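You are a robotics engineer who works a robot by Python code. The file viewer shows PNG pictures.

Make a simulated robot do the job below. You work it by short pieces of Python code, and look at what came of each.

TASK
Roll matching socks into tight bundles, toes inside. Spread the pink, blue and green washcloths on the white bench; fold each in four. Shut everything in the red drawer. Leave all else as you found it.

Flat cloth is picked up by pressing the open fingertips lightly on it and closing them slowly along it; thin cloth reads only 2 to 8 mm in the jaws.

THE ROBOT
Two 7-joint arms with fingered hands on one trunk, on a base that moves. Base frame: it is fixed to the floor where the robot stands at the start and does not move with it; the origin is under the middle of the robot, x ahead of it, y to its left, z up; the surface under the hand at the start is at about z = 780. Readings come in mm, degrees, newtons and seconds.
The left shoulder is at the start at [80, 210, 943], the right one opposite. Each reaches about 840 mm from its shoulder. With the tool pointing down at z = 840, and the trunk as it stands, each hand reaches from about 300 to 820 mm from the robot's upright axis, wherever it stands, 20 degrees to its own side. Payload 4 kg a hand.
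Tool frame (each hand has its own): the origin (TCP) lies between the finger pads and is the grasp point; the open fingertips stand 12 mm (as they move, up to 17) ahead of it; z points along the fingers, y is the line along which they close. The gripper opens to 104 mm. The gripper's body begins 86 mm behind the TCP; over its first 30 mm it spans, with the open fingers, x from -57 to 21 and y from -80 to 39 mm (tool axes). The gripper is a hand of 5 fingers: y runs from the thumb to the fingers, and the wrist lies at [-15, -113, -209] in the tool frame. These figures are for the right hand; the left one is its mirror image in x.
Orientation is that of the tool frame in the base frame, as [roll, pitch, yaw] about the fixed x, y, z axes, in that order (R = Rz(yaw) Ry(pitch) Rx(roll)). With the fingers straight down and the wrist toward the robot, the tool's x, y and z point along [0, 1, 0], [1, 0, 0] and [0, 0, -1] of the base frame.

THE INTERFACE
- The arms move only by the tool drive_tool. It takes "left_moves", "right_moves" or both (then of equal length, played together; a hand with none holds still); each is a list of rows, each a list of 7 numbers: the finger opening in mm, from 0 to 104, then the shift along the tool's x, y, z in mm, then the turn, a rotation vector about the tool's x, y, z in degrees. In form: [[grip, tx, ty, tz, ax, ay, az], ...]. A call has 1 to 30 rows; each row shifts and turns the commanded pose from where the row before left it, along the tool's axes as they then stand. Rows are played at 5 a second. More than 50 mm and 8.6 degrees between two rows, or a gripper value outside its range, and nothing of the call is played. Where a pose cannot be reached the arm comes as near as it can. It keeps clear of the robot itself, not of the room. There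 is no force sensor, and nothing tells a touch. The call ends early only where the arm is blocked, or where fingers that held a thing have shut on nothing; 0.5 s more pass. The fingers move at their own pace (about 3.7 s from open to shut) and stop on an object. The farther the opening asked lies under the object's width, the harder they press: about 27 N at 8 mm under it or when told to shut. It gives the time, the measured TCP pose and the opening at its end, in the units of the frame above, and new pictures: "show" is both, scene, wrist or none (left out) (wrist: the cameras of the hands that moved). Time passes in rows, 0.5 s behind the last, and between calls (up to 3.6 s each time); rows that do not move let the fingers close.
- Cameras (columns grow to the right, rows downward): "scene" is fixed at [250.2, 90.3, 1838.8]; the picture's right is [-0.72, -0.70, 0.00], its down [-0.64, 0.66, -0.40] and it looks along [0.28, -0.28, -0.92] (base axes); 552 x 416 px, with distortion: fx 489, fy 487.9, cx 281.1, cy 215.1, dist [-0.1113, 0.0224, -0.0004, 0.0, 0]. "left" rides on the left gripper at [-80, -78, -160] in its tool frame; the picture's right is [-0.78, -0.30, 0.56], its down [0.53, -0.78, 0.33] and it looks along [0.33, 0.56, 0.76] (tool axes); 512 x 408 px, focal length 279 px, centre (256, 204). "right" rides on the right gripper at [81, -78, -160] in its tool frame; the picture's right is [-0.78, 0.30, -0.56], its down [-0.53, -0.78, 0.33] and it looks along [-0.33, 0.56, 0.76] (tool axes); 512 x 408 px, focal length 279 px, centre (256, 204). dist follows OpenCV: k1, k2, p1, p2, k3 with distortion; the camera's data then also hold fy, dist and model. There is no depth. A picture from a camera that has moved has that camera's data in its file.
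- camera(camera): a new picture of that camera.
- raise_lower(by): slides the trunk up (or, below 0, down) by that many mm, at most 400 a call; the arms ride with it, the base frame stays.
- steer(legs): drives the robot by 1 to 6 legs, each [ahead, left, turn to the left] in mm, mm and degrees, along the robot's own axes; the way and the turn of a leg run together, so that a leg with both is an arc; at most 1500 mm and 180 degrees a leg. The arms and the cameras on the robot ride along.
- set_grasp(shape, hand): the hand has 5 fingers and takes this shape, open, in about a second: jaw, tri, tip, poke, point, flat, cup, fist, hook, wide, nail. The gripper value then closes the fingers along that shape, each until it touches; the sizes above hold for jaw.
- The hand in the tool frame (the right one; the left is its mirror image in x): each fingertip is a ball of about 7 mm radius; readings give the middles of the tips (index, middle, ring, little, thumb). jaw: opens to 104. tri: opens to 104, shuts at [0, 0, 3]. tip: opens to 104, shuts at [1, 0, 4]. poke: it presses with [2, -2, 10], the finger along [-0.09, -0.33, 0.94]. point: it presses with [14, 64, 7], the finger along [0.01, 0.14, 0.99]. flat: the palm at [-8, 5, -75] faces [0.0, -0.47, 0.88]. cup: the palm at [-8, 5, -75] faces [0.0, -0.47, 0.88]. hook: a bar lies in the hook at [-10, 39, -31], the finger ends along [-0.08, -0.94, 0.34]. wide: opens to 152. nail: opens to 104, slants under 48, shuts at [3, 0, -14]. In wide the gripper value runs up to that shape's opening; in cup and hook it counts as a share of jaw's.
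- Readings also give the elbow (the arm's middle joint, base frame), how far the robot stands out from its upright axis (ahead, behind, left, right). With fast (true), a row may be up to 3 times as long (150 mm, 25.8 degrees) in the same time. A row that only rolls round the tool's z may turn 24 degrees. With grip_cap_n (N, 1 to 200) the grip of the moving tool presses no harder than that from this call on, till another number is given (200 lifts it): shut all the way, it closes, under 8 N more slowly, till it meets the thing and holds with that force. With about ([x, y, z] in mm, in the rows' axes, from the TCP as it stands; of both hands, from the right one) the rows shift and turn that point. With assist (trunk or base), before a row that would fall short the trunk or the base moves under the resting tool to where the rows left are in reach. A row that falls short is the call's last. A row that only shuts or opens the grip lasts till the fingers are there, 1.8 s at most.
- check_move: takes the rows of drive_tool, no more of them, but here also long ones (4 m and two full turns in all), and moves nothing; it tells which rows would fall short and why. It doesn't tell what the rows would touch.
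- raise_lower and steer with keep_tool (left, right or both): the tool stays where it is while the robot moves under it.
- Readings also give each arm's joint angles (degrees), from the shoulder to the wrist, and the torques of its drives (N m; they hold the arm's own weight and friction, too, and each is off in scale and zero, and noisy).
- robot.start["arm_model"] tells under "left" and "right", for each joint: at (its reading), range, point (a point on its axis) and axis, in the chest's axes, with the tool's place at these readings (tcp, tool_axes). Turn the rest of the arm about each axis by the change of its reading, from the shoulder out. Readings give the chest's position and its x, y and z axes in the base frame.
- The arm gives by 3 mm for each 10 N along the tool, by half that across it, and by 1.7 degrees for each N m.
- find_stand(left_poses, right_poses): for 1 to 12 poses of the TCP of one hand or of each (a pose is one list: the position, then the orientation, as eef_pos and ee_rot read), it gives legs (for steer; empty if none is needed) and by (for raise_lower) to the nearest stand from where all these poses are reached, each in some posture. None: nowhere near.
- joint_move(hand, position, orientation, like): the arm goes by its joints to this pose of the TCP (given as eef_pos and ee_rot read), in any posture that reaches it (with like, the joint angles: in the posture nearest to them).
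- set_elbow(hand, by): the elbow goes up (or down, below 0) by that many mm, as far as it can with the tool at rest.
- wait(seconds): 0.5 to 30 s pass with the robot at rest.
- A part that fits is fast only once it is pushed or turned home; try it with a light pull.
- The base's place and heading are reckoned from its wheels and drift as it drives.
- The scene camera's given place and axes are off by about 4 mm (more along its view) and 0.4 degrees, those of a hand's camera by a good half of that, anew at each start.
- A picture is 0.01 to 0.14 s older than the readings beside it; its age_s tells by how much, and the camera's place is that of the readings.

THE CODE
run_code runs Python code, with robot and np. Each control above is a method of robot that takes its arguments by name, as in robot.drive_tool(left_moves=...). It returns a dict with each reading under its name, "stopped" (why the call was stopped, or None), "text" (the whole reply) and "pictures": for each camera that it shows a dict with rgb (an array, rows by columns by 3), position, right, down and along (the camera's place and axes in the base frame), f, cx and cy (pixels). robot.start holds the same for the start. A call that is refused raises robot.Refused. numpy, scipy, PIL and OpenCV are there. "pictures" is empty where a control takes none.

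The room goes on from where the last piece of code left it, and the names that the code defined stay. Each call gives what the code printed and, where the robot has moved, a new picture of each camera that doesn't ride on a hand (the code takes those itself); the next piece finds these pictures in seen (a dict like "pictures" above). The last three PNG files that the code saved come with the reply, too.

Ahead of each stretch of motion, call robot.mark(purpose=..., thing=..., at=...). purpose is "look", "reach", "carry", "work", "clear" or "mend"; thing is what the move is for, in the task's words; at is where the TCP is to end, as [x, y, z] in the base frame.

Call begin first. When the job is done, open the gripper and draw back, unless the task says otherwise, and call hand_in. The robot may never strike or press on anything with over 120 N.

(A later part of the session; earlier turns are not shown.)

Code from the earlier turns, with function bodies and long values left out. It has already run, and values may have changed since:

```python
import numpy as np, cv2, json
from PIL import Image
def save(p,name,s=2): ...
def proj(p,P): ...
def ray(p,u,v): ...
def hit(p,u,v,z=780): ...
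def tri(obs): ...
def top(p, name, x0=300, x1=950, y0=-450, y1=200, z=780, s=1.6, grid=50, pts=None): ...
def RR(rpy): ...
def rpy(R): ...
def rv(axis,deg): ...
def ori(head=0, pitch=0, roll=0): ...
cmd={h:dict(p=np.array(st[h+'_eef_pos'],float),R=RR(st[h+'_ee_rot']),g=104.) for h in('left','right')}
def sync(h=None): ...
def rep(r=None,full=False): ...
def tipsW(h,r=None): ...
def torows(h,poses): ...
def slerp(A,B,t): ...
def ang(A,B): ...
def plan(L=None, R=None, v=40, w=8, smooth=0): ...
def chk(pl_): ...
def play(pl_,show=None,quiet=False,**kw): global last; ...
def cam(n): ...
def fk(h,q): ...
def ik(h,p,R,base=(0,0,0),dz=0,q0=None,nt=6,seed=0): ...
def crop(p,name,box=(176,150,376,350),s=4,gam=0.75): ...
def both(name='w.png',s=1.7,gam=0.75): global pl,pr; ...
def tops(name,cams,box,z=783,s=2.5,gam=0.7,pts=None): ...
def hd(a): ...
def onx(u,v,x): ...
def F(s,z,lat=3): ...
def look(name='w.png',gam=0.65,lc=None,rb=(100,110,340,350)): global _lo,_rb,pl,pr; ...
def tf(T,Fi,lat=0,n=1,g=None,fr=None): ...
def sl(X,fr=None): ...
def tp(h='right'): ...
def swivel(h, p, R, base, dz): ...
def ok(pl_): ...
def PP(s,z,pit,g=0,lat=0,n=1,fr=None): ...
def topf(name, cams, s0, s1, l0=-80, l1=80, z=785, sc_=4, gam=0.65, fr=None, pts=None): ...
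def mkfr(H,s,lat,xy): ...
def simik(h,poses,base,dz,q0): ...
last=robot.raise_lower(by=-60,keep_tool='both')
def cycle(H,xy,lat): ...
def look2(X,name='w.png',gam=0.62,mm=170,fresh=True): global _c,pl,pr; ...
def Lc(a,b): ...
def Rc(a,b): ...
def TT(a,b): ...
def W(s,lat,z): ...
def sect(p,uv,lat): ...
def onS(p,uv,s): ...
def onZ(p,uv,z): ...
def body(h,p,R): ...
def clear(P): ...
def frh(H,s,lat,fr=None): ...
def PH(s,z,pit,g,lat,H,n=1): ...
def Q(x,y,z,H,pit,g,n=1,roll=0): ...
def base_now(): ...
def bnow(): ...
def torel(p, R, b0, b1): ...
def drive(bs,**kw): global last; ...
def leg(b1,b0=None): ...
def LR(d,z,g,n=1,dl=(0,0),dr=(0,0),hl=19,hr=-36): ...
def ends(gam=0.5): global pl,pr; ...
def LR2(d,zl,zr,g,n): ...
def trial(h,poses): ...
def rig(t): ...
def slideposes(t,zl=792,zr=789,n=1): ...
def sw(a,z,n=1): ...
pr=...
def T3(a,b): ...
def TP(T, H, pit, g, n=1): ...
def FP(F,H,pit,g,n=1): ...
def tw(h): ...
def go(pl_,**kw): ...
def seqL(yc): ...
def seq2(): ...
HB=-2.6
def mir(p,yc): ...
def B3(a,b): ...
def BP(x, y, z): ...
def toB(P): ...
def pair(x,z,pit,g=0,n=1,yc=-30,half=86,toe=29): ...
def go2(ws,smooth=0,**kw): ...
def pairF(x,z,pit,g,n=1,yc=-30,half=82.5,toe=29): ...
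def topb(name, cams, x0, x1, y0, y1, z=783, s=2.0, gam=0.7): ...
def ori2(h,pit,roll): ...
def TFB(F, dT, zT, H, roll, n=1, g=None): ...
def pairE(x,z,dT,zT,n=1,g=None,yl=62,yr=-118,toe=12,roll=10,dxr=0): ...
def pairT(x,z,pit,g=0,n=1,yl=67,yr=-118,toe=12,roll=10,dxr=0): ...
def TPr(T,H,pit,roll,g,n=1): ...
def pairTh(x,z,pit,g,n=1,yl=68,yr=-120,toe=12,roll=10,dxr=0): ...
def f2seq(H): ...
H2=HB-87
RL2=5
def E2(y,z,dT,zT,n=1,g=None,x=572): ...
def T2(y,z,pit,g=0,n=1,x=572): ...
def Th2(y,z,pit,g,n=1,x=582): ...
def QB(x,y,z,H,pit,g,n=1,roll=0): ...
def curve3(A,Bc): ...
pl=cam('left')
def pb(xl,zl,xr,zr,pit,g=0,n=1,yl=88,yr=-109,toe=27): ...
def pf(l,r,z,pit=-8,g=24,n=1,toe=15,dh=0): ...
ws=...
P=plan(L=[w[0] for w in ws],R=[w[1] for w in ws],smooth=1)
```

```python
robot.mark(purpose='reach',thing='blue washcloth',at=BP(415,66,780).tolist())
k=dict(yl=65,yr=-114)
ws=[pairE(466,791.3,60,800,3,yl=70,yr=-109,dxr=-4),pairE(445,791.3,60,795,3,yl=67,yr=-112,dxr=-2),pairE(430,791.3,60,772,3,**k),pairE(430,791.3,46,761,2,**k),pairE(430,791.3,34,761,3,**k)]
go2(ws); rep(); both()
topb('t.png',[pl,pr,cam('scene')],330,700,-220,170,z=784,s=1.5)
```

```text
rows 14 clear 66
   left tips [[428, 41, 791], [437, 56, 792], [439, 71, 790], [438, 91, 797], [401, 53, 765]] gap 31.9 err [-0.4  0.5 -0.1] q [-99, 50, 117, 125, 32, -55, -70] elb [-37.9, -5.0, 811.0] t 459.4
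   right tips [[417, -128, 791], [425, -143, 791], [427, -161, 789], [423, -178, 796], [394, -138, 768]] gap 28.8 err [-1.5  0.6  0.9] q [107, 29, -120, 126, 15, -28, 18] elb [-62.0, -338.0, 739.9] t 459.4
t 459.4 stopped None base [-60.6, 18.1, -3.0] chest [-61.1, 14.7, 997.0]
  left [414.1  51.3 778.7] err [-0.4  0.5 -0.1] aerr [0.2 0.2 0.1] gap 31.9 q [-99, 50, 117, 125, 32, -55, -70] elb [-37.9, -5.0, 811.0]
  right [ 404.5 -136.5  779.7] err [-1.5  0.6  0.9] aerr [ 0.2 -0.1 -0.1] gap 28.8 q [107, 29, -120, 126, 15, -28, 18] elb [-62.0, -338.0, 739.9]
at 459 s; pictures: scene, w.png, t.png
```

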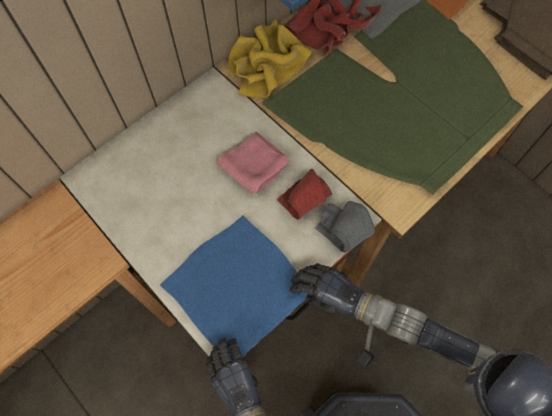

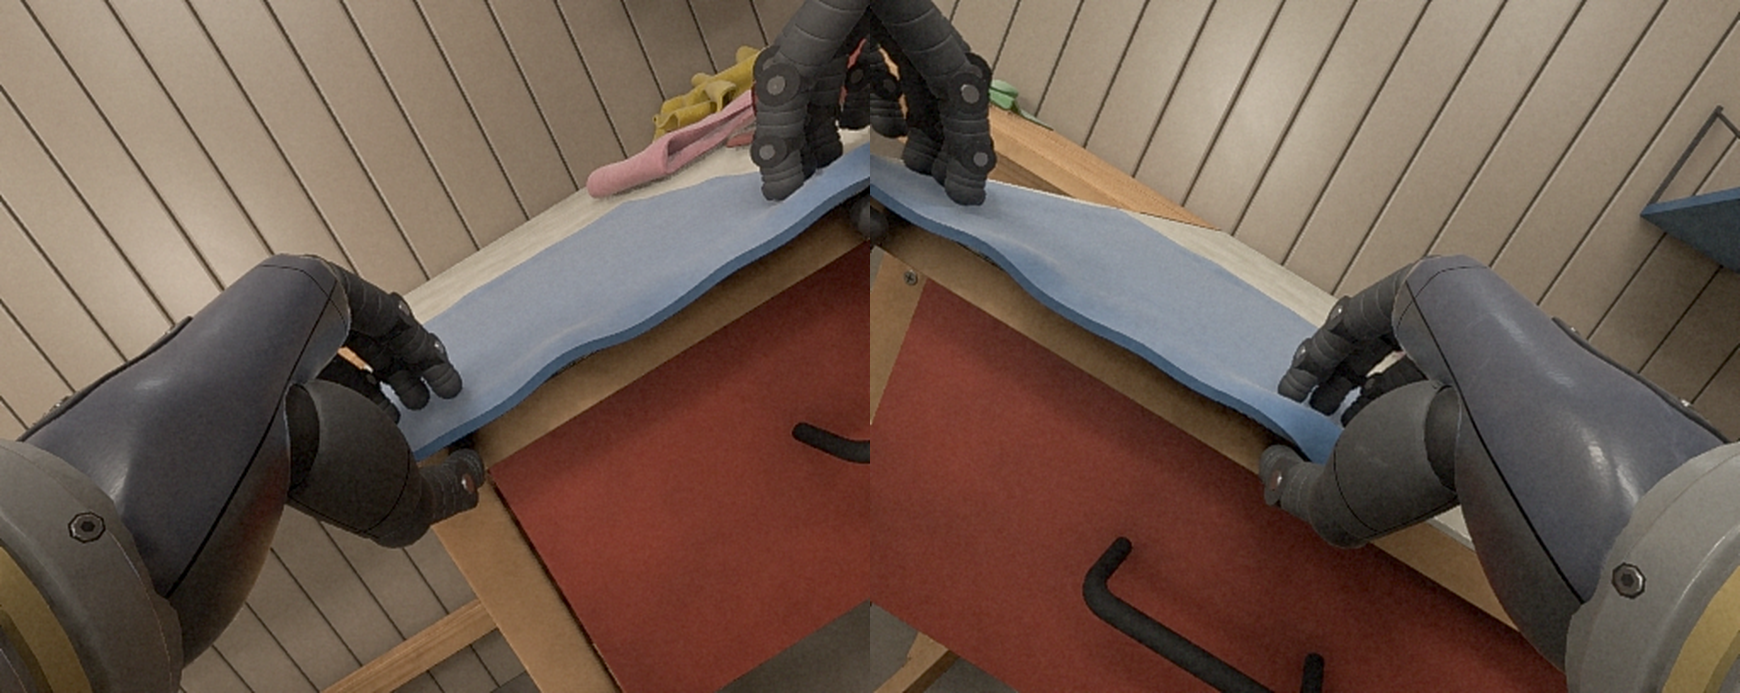

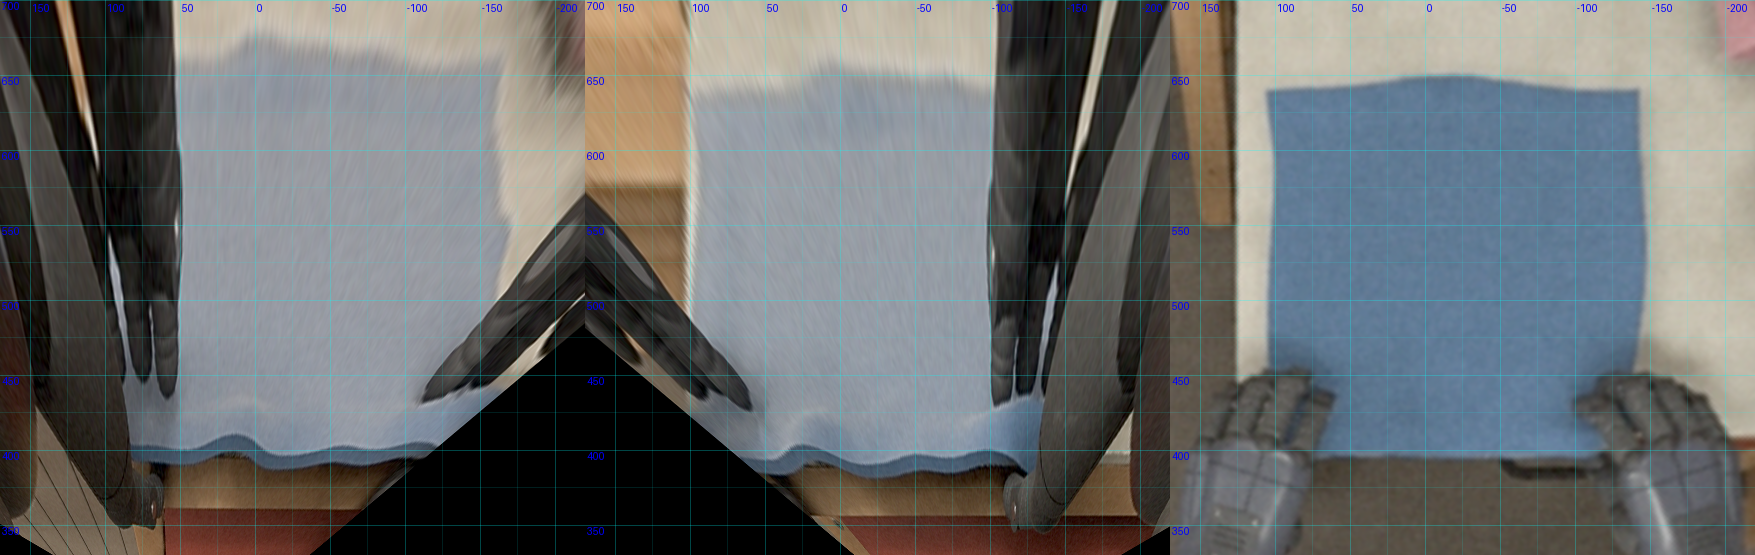

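```python
a=crop(pl,None,(220,210,320,320),8,0.55); b=crop(pr,None,(200,210,300,320),8,0.55)
im=Image.new('RGB',(a.width*2,a.height)); im.paste(a,(0,0)); im.paste(b,(a.width,0)); im.save('z.png')
rep(full=True)
print([np.round(toB(t)) for t in tipsW('left')],[np.round(toB(t)) for t in tipsW('right')])
```

```text
t 459.4 stopped None base [-60.6, 18.1, -3.0] chest [-61.1, 14.7, 997.0]
  left [414.1  51.3 778.7] err [-0.4  0.5 -0.1] aerr [0.2 0.2 0.1] gap 31.9 q [-99, 50, 117, 125, 32, -55, -70] elb [-37.9, -5.0, 811.0]
    tips [[-5.9, 19.7, 3.2], [10.7, 24.2, 3.2], [26.2, 21.9, 0.5], [43.3, 21.9, -12.3], [-1.5, -18.5, 1.7]] tau [-0.45, 6.44, -3.15, 4.98, 0.61, 0.04, 0.04]
  right [ 404.5 -136.5  779.7] err [-1.5  0.6  0.9] aerr [ 0.2 -0.1 -0.1] gap 28.8 q [107, 29, -120, 126, 15, -28, 18] elb [-62.0, -338.0, 739.9]
    tips [[6.2, 18.1, 2.2], [-10.4, 22.3, 3.1], [-28.0, 19.7, 1.3], [-42.6, 19.9, -11.3], [0.4, -16.0, 1.6]] tau [-0.49, 1.63, 2.16, 3.78, -0.14, 0.49, 0.01]
[array([426.,  60., 791.]), array([434.,  75., 792.]), array([436.,  91., 790.]), array([433., 111., 797.]), array([399.,  71., 765.])] [array([ 423., -109.,  791.]), array([ 431., -124.,  791.]), array([ 434., -141.,  789.]), array([ 431., -159.,  796.]), array([ 400., -120.,  768.])]
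at 459 s; pictures: z.png
```

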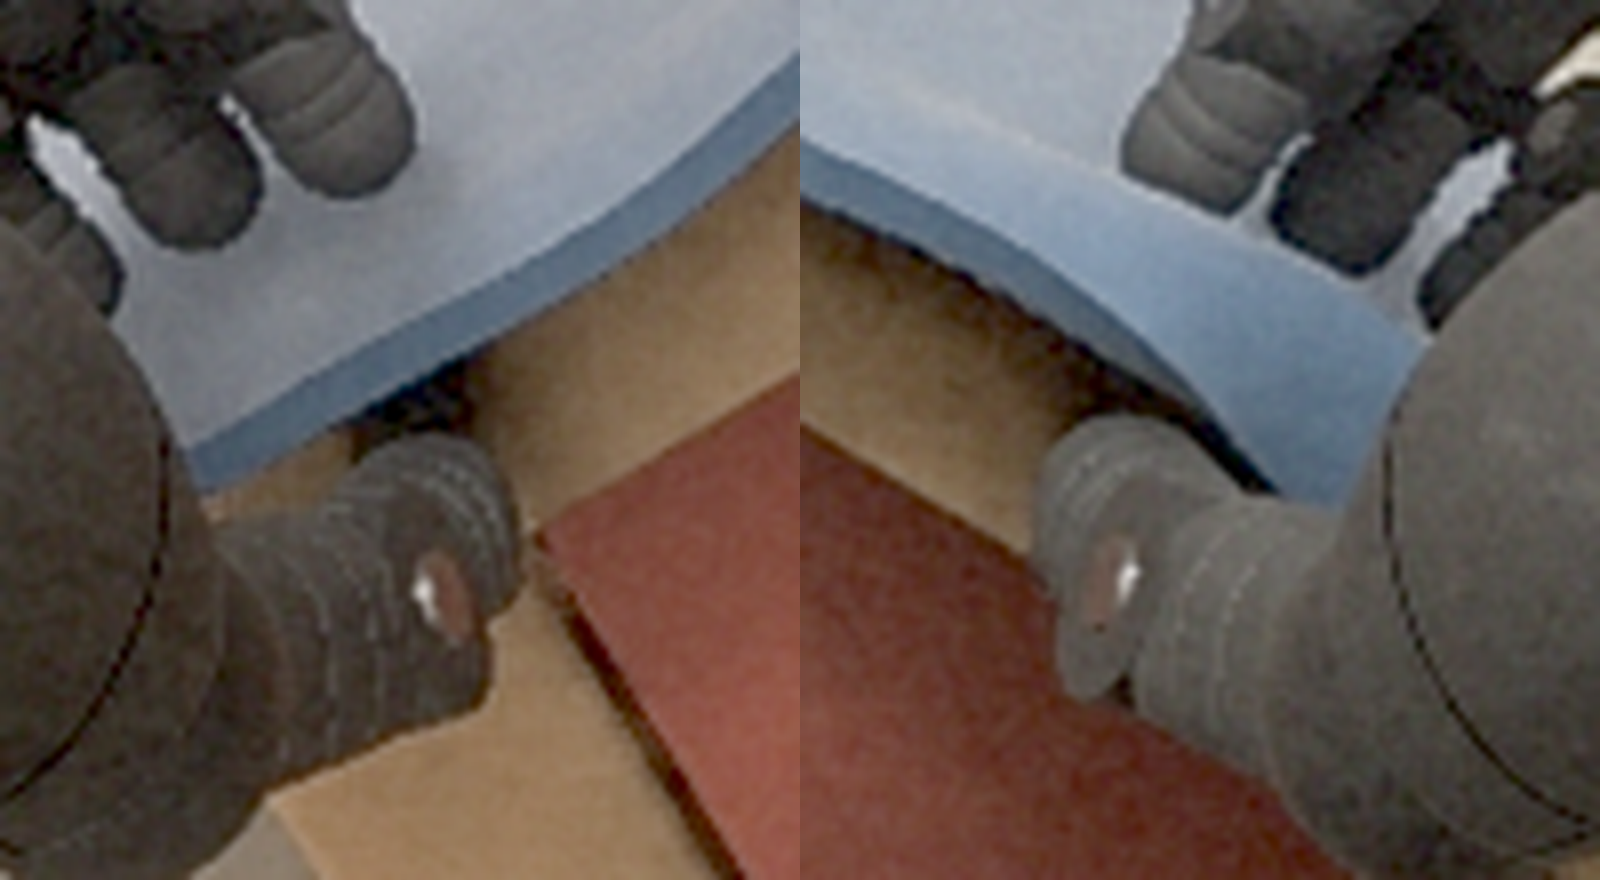

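```python
robot.mark(purpose='reach',thing='blue washcloth',at=BP(422,66,795).tolist())
k=dict(yl=65,yr=-102)
L0=(None,None,None,1)
ws=[(L0,TFB(BP(429,-112,795),35,760,HB+12,10,1)),(L0,TFB(BP(429,-102,795),35,760,HB+12,10,2)),
    pairE(430,791.3,34.5,764,1,**k),pairE(430,791.3,35,778,3,**k),pairE(430,791.3,34,793,3,**k)]
go2(ws); rep(); both()
```

```text
rows 10 clear 56
   left tips [[425, 42, 795], [434, 57, 791], [435, 74, 791], [441, 90, 801], [410, 50, 796]] gap 17.5 err [-0.   0.6  0.9] q [-69, 76, 78, 111, -47, -88, -44] elb [102.0, -59.0, 917.0] t 462.1
   right tips [[419, -115, 795], [423, -132, 791], [424, -149, 791], [427, -164, 801], [396, -125, 795]] gap 15.6 err [-0.5  1.1  0.8] q [47, 64, -69, 113, 53, -85, 44] elb [166.0, -413.0, 857.0] t 462.1
t 462.1 stopped None base [-60.6, 18.1, -3.0] chest [-59.9, 14.5, 995.8]
  left [416.7  50.8 796.2] err [-0.   0.6  0.9] aerr [-0.2 -0.   0.2] gap 17.5 q [-69, 76, 78, 111, -47, -88, -44] elb [102.0, -59.0, 917.0]
  right [ 408.3 -123.6  796.1] err [-0.5  1.1  0.8] aerr [-0.2 -0.1  0. ] gap 15.6 q [47, 64, -69, 113, 53, -85, 44] elb [166.0, -413.0, 857.0]
at 462 s; pictures: scene, w.png
```

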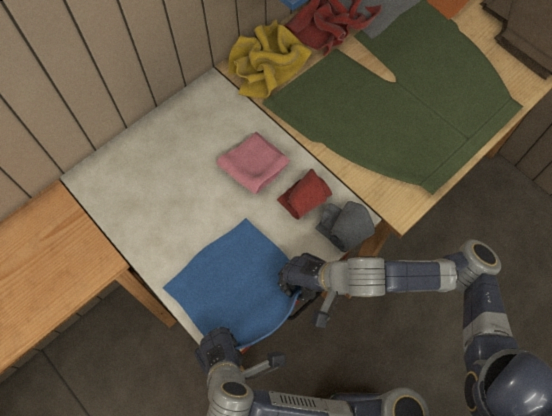

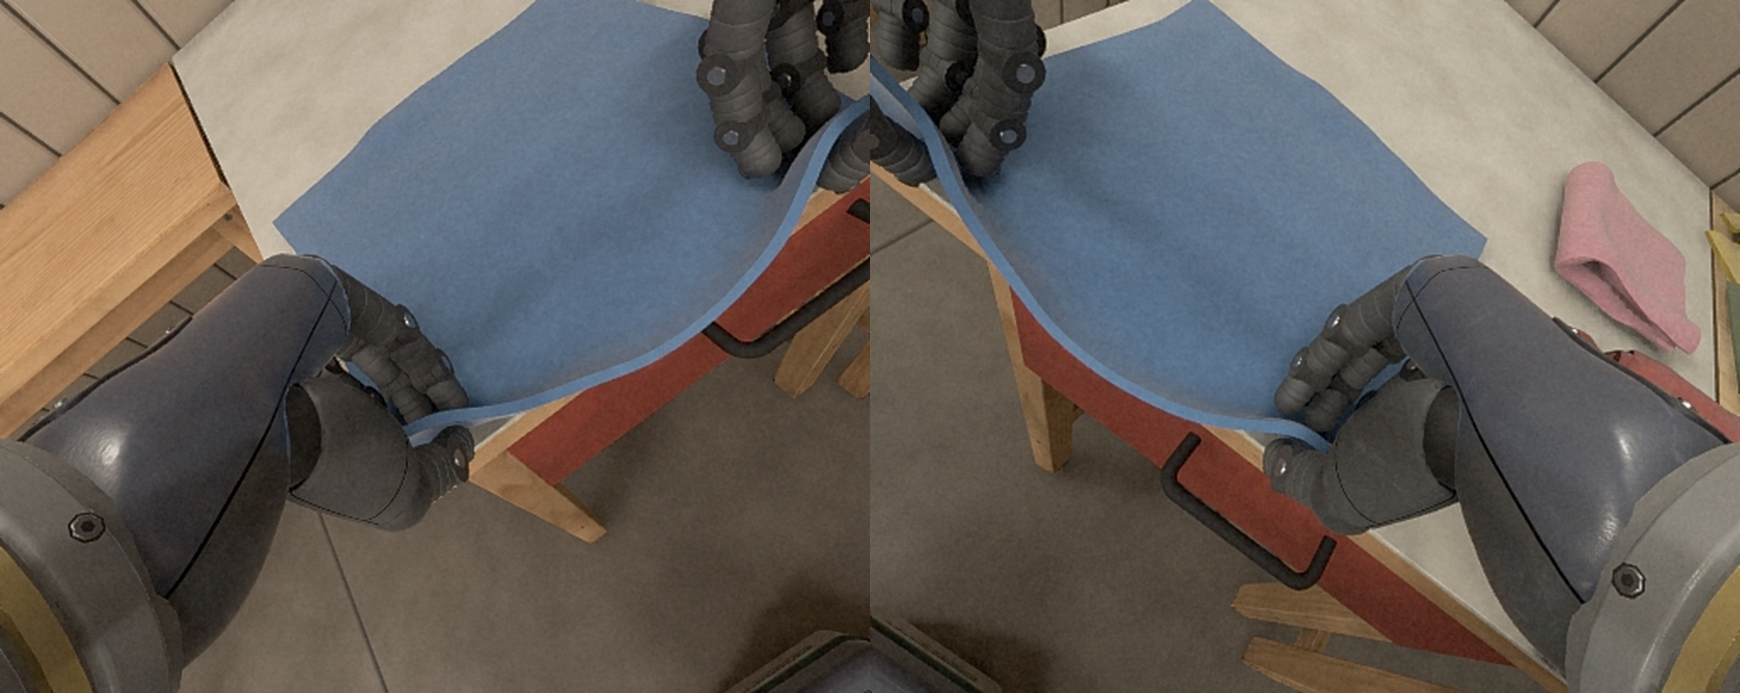

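```python
k=dict(yl=65,yr=-102)
go2([pairE(430,791.3,24,794,2,**k),pairE(430,791.3,16,794,3,g=0,**k),((None,None,0,1),(None,None,0,1))])
print([np.round(toB(cmd[h]['p'])) for h in('left','right')])
gl,gr=last['left_finger_gap'],last['right_finger_gap']; print(gl,gr)
robot.mark(purpose='work',thing='blue washcloth',at=BP(606,64,812).tolist())
def kk(t): return dict(yl=69-4*t,yr=-105-5*t)
ws=[pairT(427,812,-2,n=2,**kk(0)),pairT(446,845,-5,n=2,**kk(.2)),pairT(484,873,-9,n=2,**kk(.4)),pairT(526,877,-12,n=2,**kk(.6)),pairT(568,853,-15,n=2,**kk(.8)),pairT(596,825,-15,n=2,**kk(1)),pairT(604,812,-13,n=2,**kk(1))]
go2(ws,smooth=1); rep(); both()
topb('t.png',[pl,pr,cam('scene')],400,700,-220,170,z=784,s=1.5)
```

```text
rows 6 clear 47
   left tips [[432, 39, 793], [439, 56, 791], [438, 72, 791], [446, 89, 799], [418, 50, 795]] gap 10.6 err [-0.1 -0.1  0.1] q [-66, 77, 77, 106, -51, -90, -41] elb [118.0, -56.0, 925.0] t 464.1
   right tips [[428, -115, 793], [430, -131, 791], [429, -148, 791], [435, -165, 801], [413, -123, 796]] gap 7.8 err [-0.   0.6  1. ] q [44, 67, -68, 107, 57, -86, 43] elb [182.0, -409.0, 872.0] t 464.1
[array([423.,  67., 796.]), array([ 423., -104.,  796.])]
10.6 7.8
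rows 14 clear 37
   left tips [[612, 30, 807], [617, 47, 805], [617, 63, 805], [627, 79, 813], [600, 40, 812]] gap 8.4 err [ 0.5  0.9 -0.8] q [-31, 87, 72, 44, -58, -82, -19] elb [267.0, 40.0, 977.0] t 467.4
   right tips [[608, -129, 806], [609, -145, 805], [608, -162, 806], [614, -179, 815], [594, -136, 811]] gap 6.2 err [ 0.7  0.8 -0.6] q [18, 82, -60, 48, 66, -80, 17] elb [279.0, -317.0, 946.0] t 467.4
t 467.4 stopped None base [-60.6, 18.1, -3.0] chest [-58.0, 14.8, 997.3]
  left [606.8  38.4 811.2] err [ 0.5  0.9 -0.8] aerr [ 0.   0.3 -0. ] gap 8.4 q [-31, 87, 72, 44, -58, -82, -19] elb [267.0, 40.0, 977.0]
  right [ 599.1 -136.5  811.4] err [ 0.7  0.8 -0.6] aerr [-0.1 -0.2 -0.1] gap 6.2 q [18, 82, -60, 48, 66, -80, 17] elb [279.0, -317.0, 946.0]
at 468 s; pictures: scene, w.png, t.png
```

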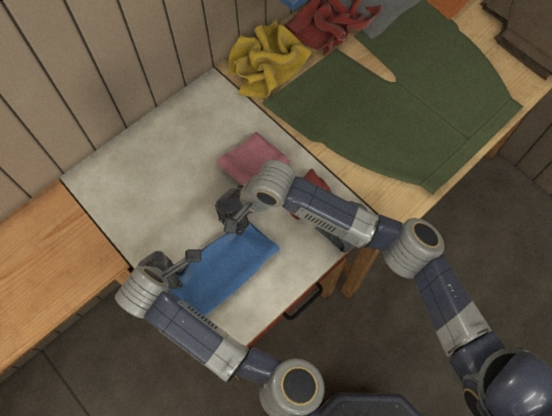

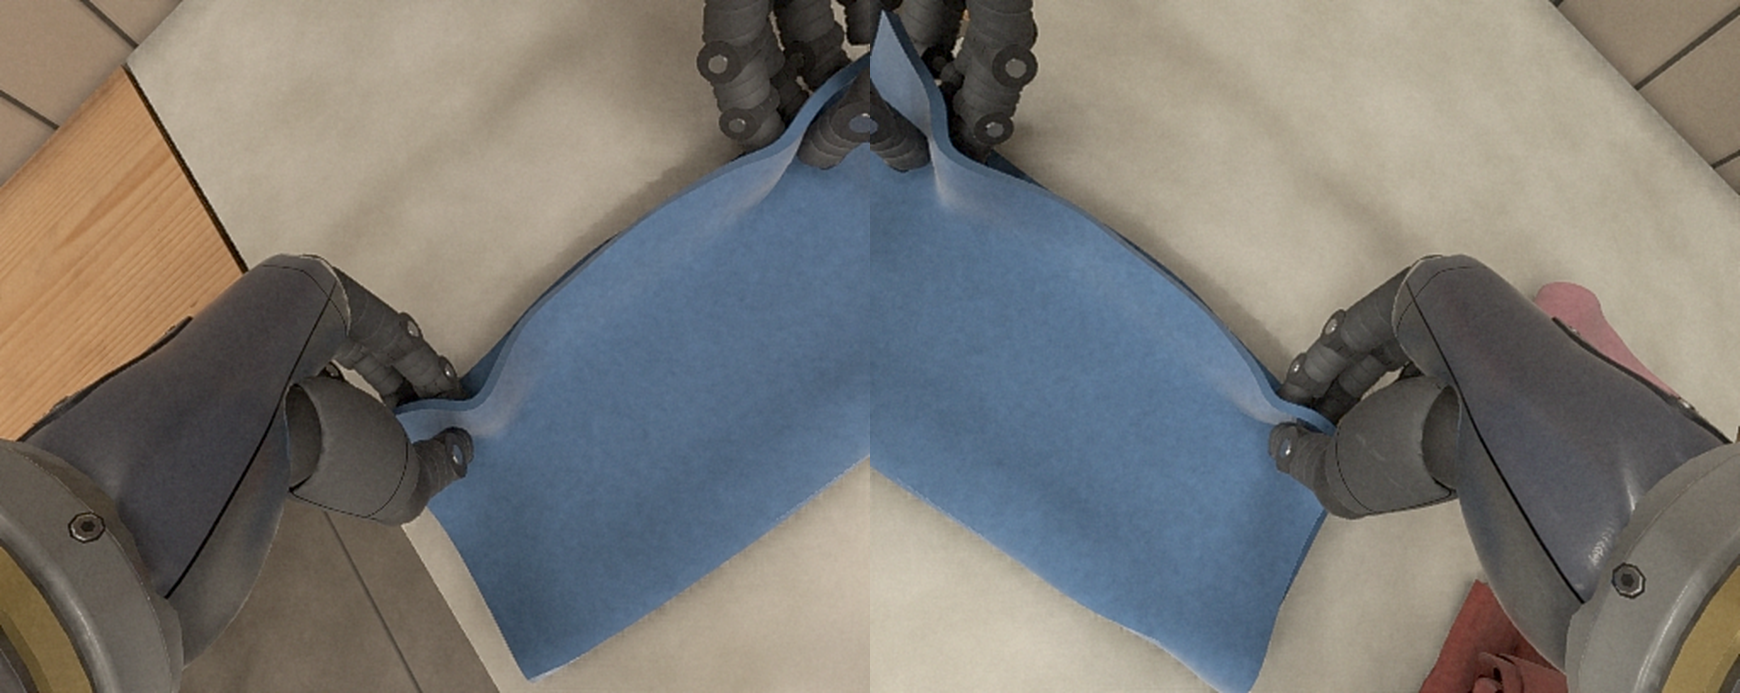

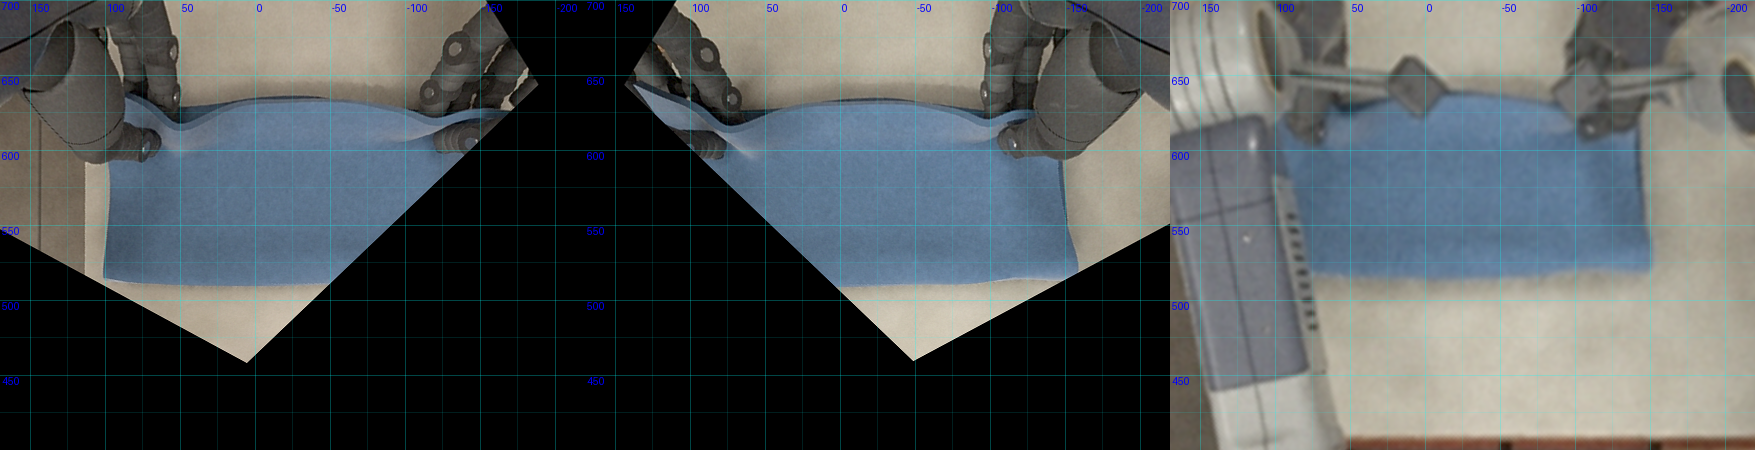

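```python
robot.mark(purpose='clear',thing='blue washcloth',at=BP(625,62,840).tolist())
k=dict(yl=67,yr=-110)
ws=[pairTh(599,799,0,0,2,**k),pairTh(599,795,10,18,4,**k),pairTh(599,795,14,48,6,**k),pairTh(596,826,14,48,2,**k)]
go2(ws); rep(); both()
topb('t.png',[pl,pr,cam('scene')],400,700,-220,170,z=788,s=1.5)
```

```text
rows 14 clear 49
   left tips [[656, 19, 840], [661, 34, 837], [665, 51, 838], [670, 66, 848], [598, 39, 825]] gap 48.2 err [ 0.4 -0.2 -0.7] q [-44, 83, 77, 71, -39, -65, -40] elb [219.0, -7.0, 954.0] t 470.8
   right tips [[649, -121, 841], [653, -137, 837], [656, -155, 839], [658, -172, 848], [589, -137, 825]] gap 48.4 err [ 0.   0.  -0.5] q [30, 73, -62, 72, 53, -59, 25] elb [237.0, -366.0, 900.0] t 470.8
t 470.8 stopped None base [-60.7, 18.1, -3.0] chest [-58.5, 14.6, 996.1]
  left [627.9  32.6 835.6] err [ 0.4 -0.2 -0.7] aerr [-0.1  0.3  0.1] gap 48.2 q [-44, 83, 77, 71, -39, -65, -40] elb [219.0, -7.0, 954.0]
  right [ 620.  -132.5  835.8] err [ 0.   0.  -0.5] aerr [-0.2  0.1 -0.1] gap 48.4 q [30, 73, -62, 72, 53, -59, 25] elb [237.0, -366.0, 900.0]
at 471 s; pictures: scene, w.png, t.png
```

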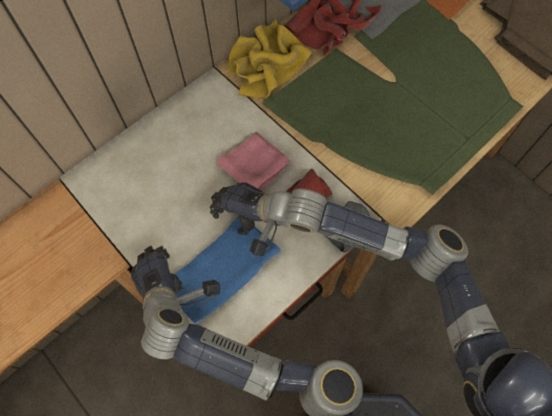

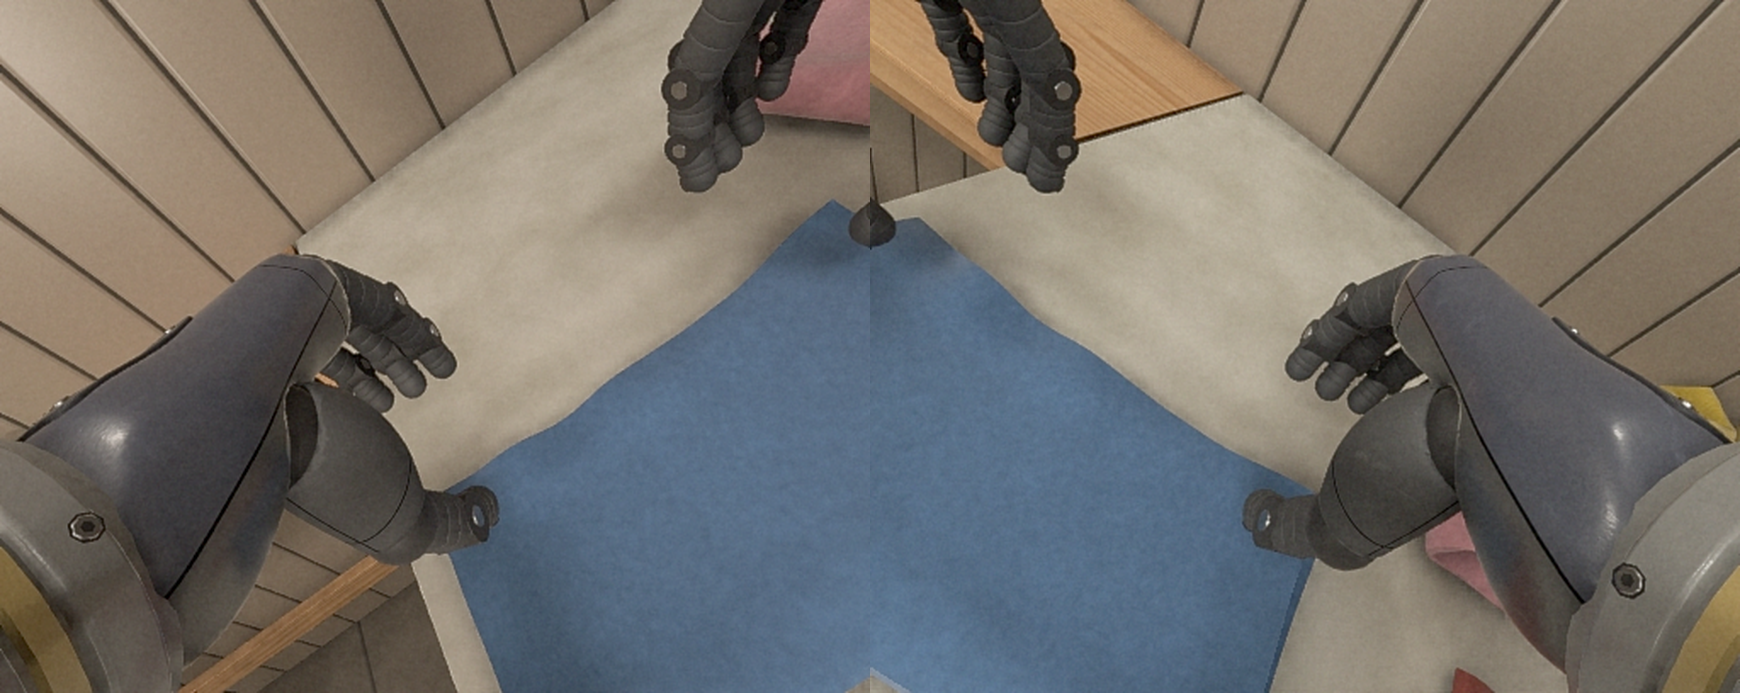

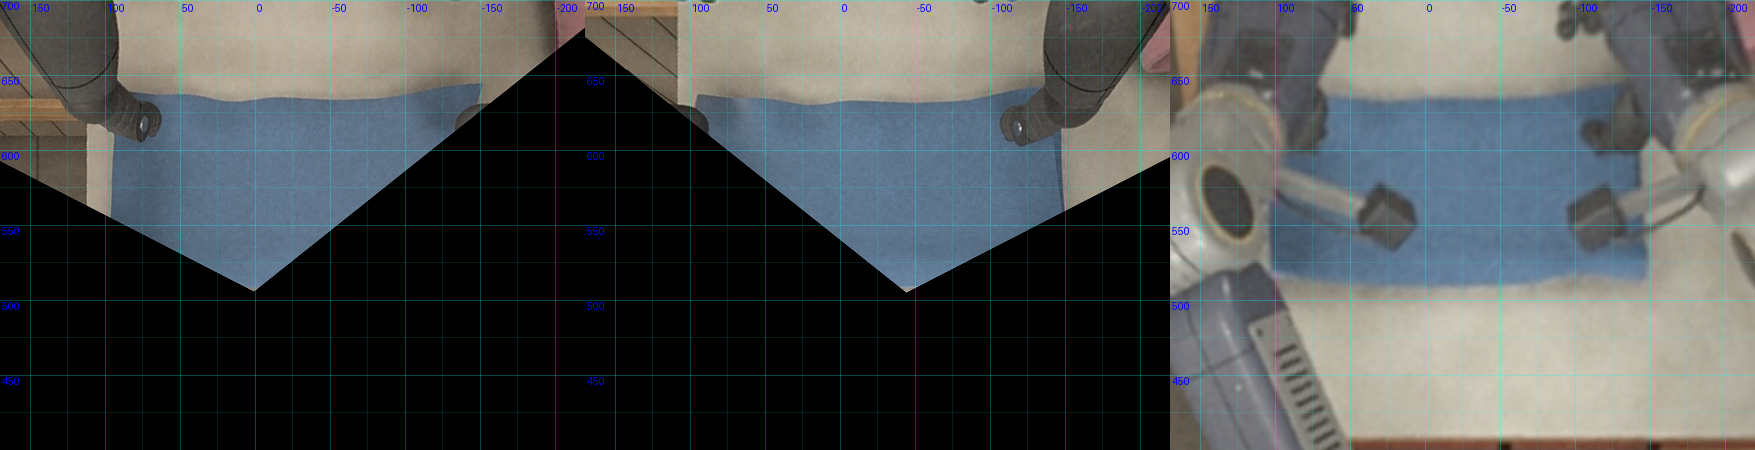

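```python
print(H2,RL2)
robot.mark(purpose='reach',thing='blue washcloth',at=BP(573,88,815).tolist())
Ls=[(BP(595,80,850),ori(HB-50,5,-3),46),E2(60,815,60,815,x=574)]
Rs=[(BP(590,-215,868),ori(HB+14,12,6),44),(BP(560,-290,880),ori(HB+15,10,3),44)]
P=plan(L=Ls,R=Rs,smooth=1); print(clear(P)); assert min(clear(P))>8
go(P); rep(); both()
topb('t.png',[pl,pr,cam('scene')],430,720,-220,170,z=788,s=1.5)
```

```text
-89.6 5
[99, 134, 168, 202, 224, 237, 250, 263, 277, 291]
   left tips [[571, 34, 814], [587, 35, 815], [604, 35, 820], [617, 31, 834], [576, 95, 813]] gap 44.4 err [ 0.4  0.8 -0.9] q [-22, 86, 71, 43, -34, -104, -99] elb [293.0, 81.0, 968.0] t 473.3
   right tips [[573, -302, 881], [577, -318, 880], [582, -335, 883], [585, -350, 894], [518, -320, 871]] gap 44.4 err [-0.1  0.8 -0.4] q [53, 76, -56, 79, 69, -72, 1] elb [157.0, -445.0, 912.0] t 473.3
t 473.3 stopped None base [-60.6, 18.1, -3.0] chest [-58.4, 14.5, 996.0]
  left [576.   64.3 817.3] err [ 0.4  0.8 -0.9] aerr [-0.1  0.1 -0.1] gap 44.4 q [-22, 86, 71, 43, -34, -104, -99] elb [293.0, 81.0, 968.0]
  right [ 546.2 -314.3  879.6] err [-0.1  0.8 -0.4] aerr [ 0.1  0.  -0. ] gap 44.4 q [53, 76, -56, 79, 69, -72, 1] elb [157.0, -445.0, 912.0]
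at 473 s; pictures: scene, w.png, t.png
```

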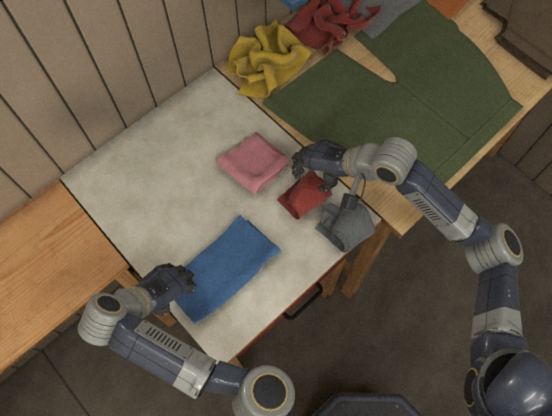

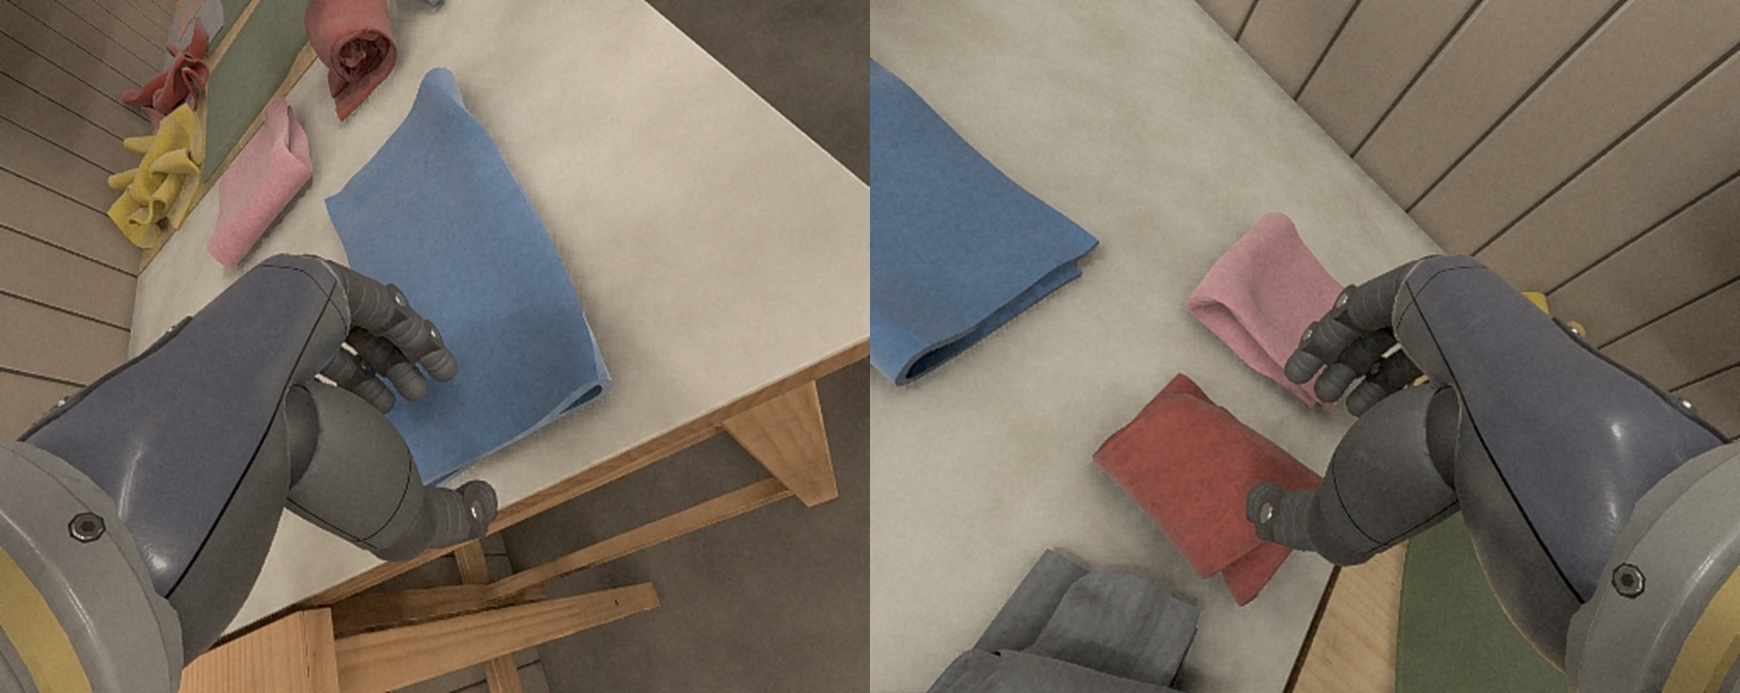

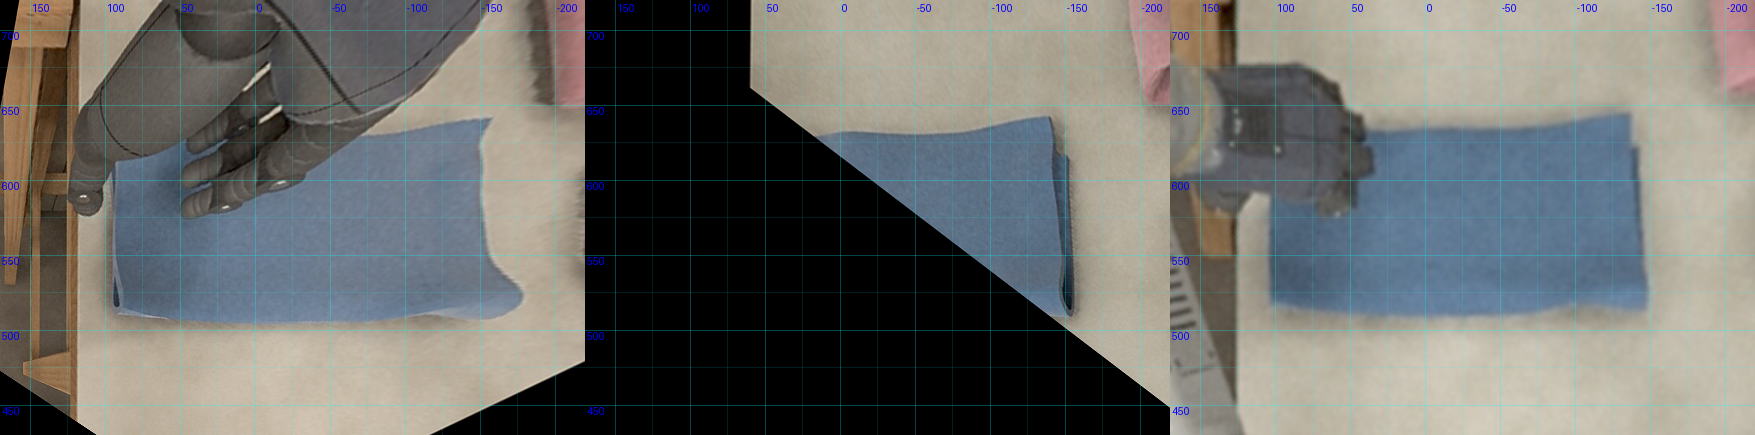

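```python
robot.mark(purpose='reach',thing='blue washcloth',at=BP(573,114,778).tolist())
X2=572
Ls=[E2(57,793.5,60,802,3,x=X2),E2(84,793.5,60,797,3,x=X2),E2(101,793.5,60,772,3,x=X2),E2(101,793.5,47,761,2,x=X2),E2(101,793.5,28,762,3,x=X2)]
P=plan(L=Ls); go(P); rep(); both()
topb('t.png',[pr,cam('scene')],430,720,-220,170,z=788,s=1.5)
print([np.round(toB(t)) for t in tipsW('left')])
```

```text
left tips [[571, 75, 793], [587, 77, 793], [604, 82, 797], [618, 90, 807], [576, 103, 761]] gap 27.4 err [ 0.8  0.9 -0.8] q [0, 74, 97, 26, -8, -108, -112] elb [316.0, 190.0, 916.0] t 477.1
t 477.1 stopped None base [-60.6, 18.1, -3.0] chest [-58.8, 14.8, 996.2]
  left [576.3  92.  779.4] err [ 0.8  0.9 -0.8] aerr [-0.2 -0.1 -0.1] gap 27.4 q [0, 74, 97, 26, -8, -108, -112] elb [316.0, 190.0, 916.0]
  right [ 546.4 -314.3  879.8] err [ 0.1  0.8 -0.2] aerr [ 0.1  0.  -0. ] gap 44.4 q [53, 76, -56, 79, 69, -72, 1] elb [157.0, -445.0, 913.0]
[array([567., 101., 793.]), array([583., 103., 793.]), array([600., 109., 797.]), array([613., 118., 807.]), array([571., 129., 761.])]
at 477 s; pictures: scene, w.png, t.png
```

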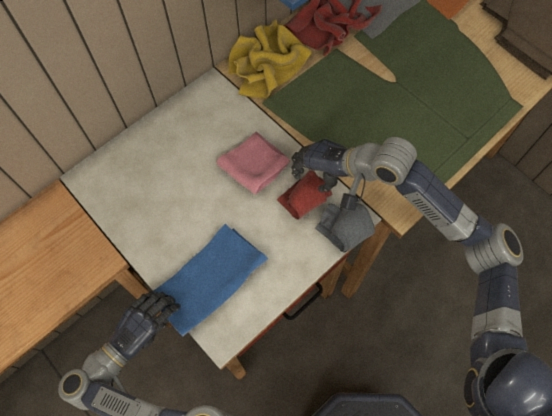

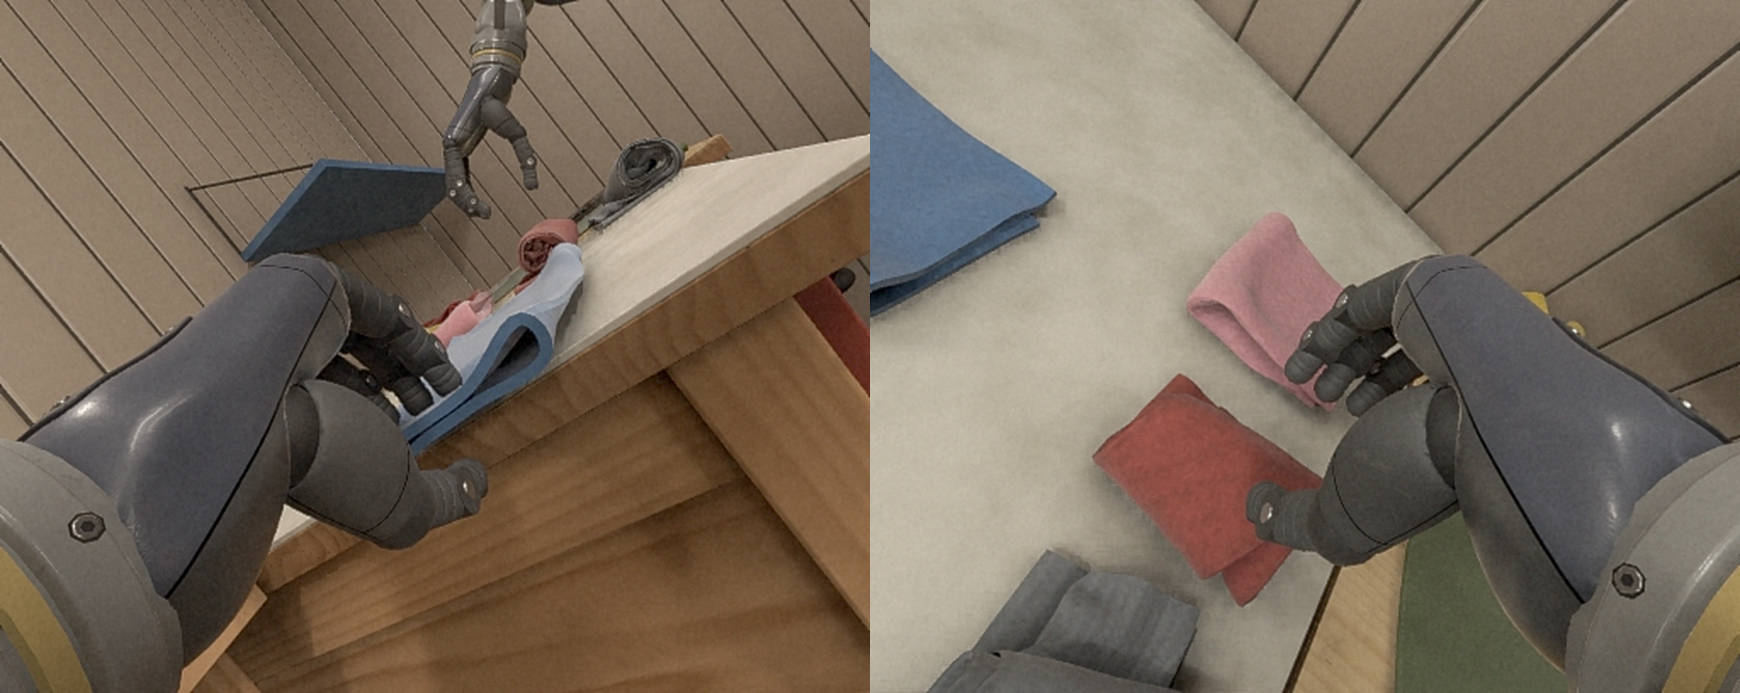

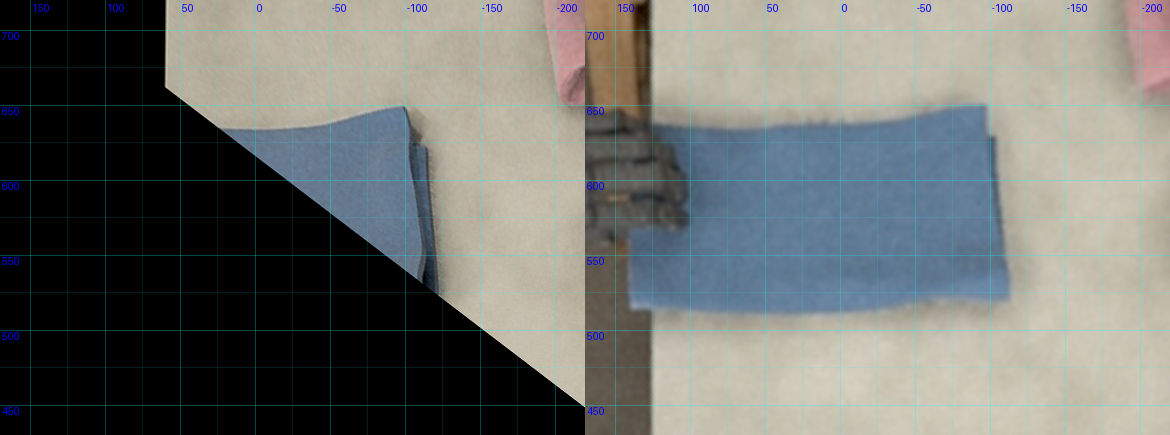

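```python
Ls=[E2(108,793.5,20,762,3,x=X2),E2(107,797,21,771,2,x=X2),E2(102,796,25.5,780,2,x=X2),E2(101,793.5,27,794,3,x=X2)]
P=plan(L=Ls); go(P); rep(); both()
```

```text
left tips [[571, 77, 792], [588, 76, 794], [605, 77, 800], [618, 75, 812], [576, 103, 793]] gap 11.2 err [1.1 1.  0.1] q [-19, 84, 71, 44, -33, -104, -103] elb [297.0, 92.0, 957.0] t 480.2
t 480.2 stopped None base [-60.6, 18.1, -3.0] chest [-59.0, 14.3, 996.8]
  left [576.7  89.  797. ] err [1.1 1.  0.1] aerr [-0.  -0.   0.3] gap 11.2 q [-19, 84, 71, 44, -33, -104, -103] elb [297.0, 92.0, 957.0]
  right [ 546.4 -314.5  879.7] err [ 0.1  0.6 -0.3] aerr [ 0.1  0.  -0. ] gap 44.4 q [53, 76, -56, 79, 69, -72, 1] elb [157.0, -445.0, 913.0]
at 480 s; pictures: scene, w.png
```

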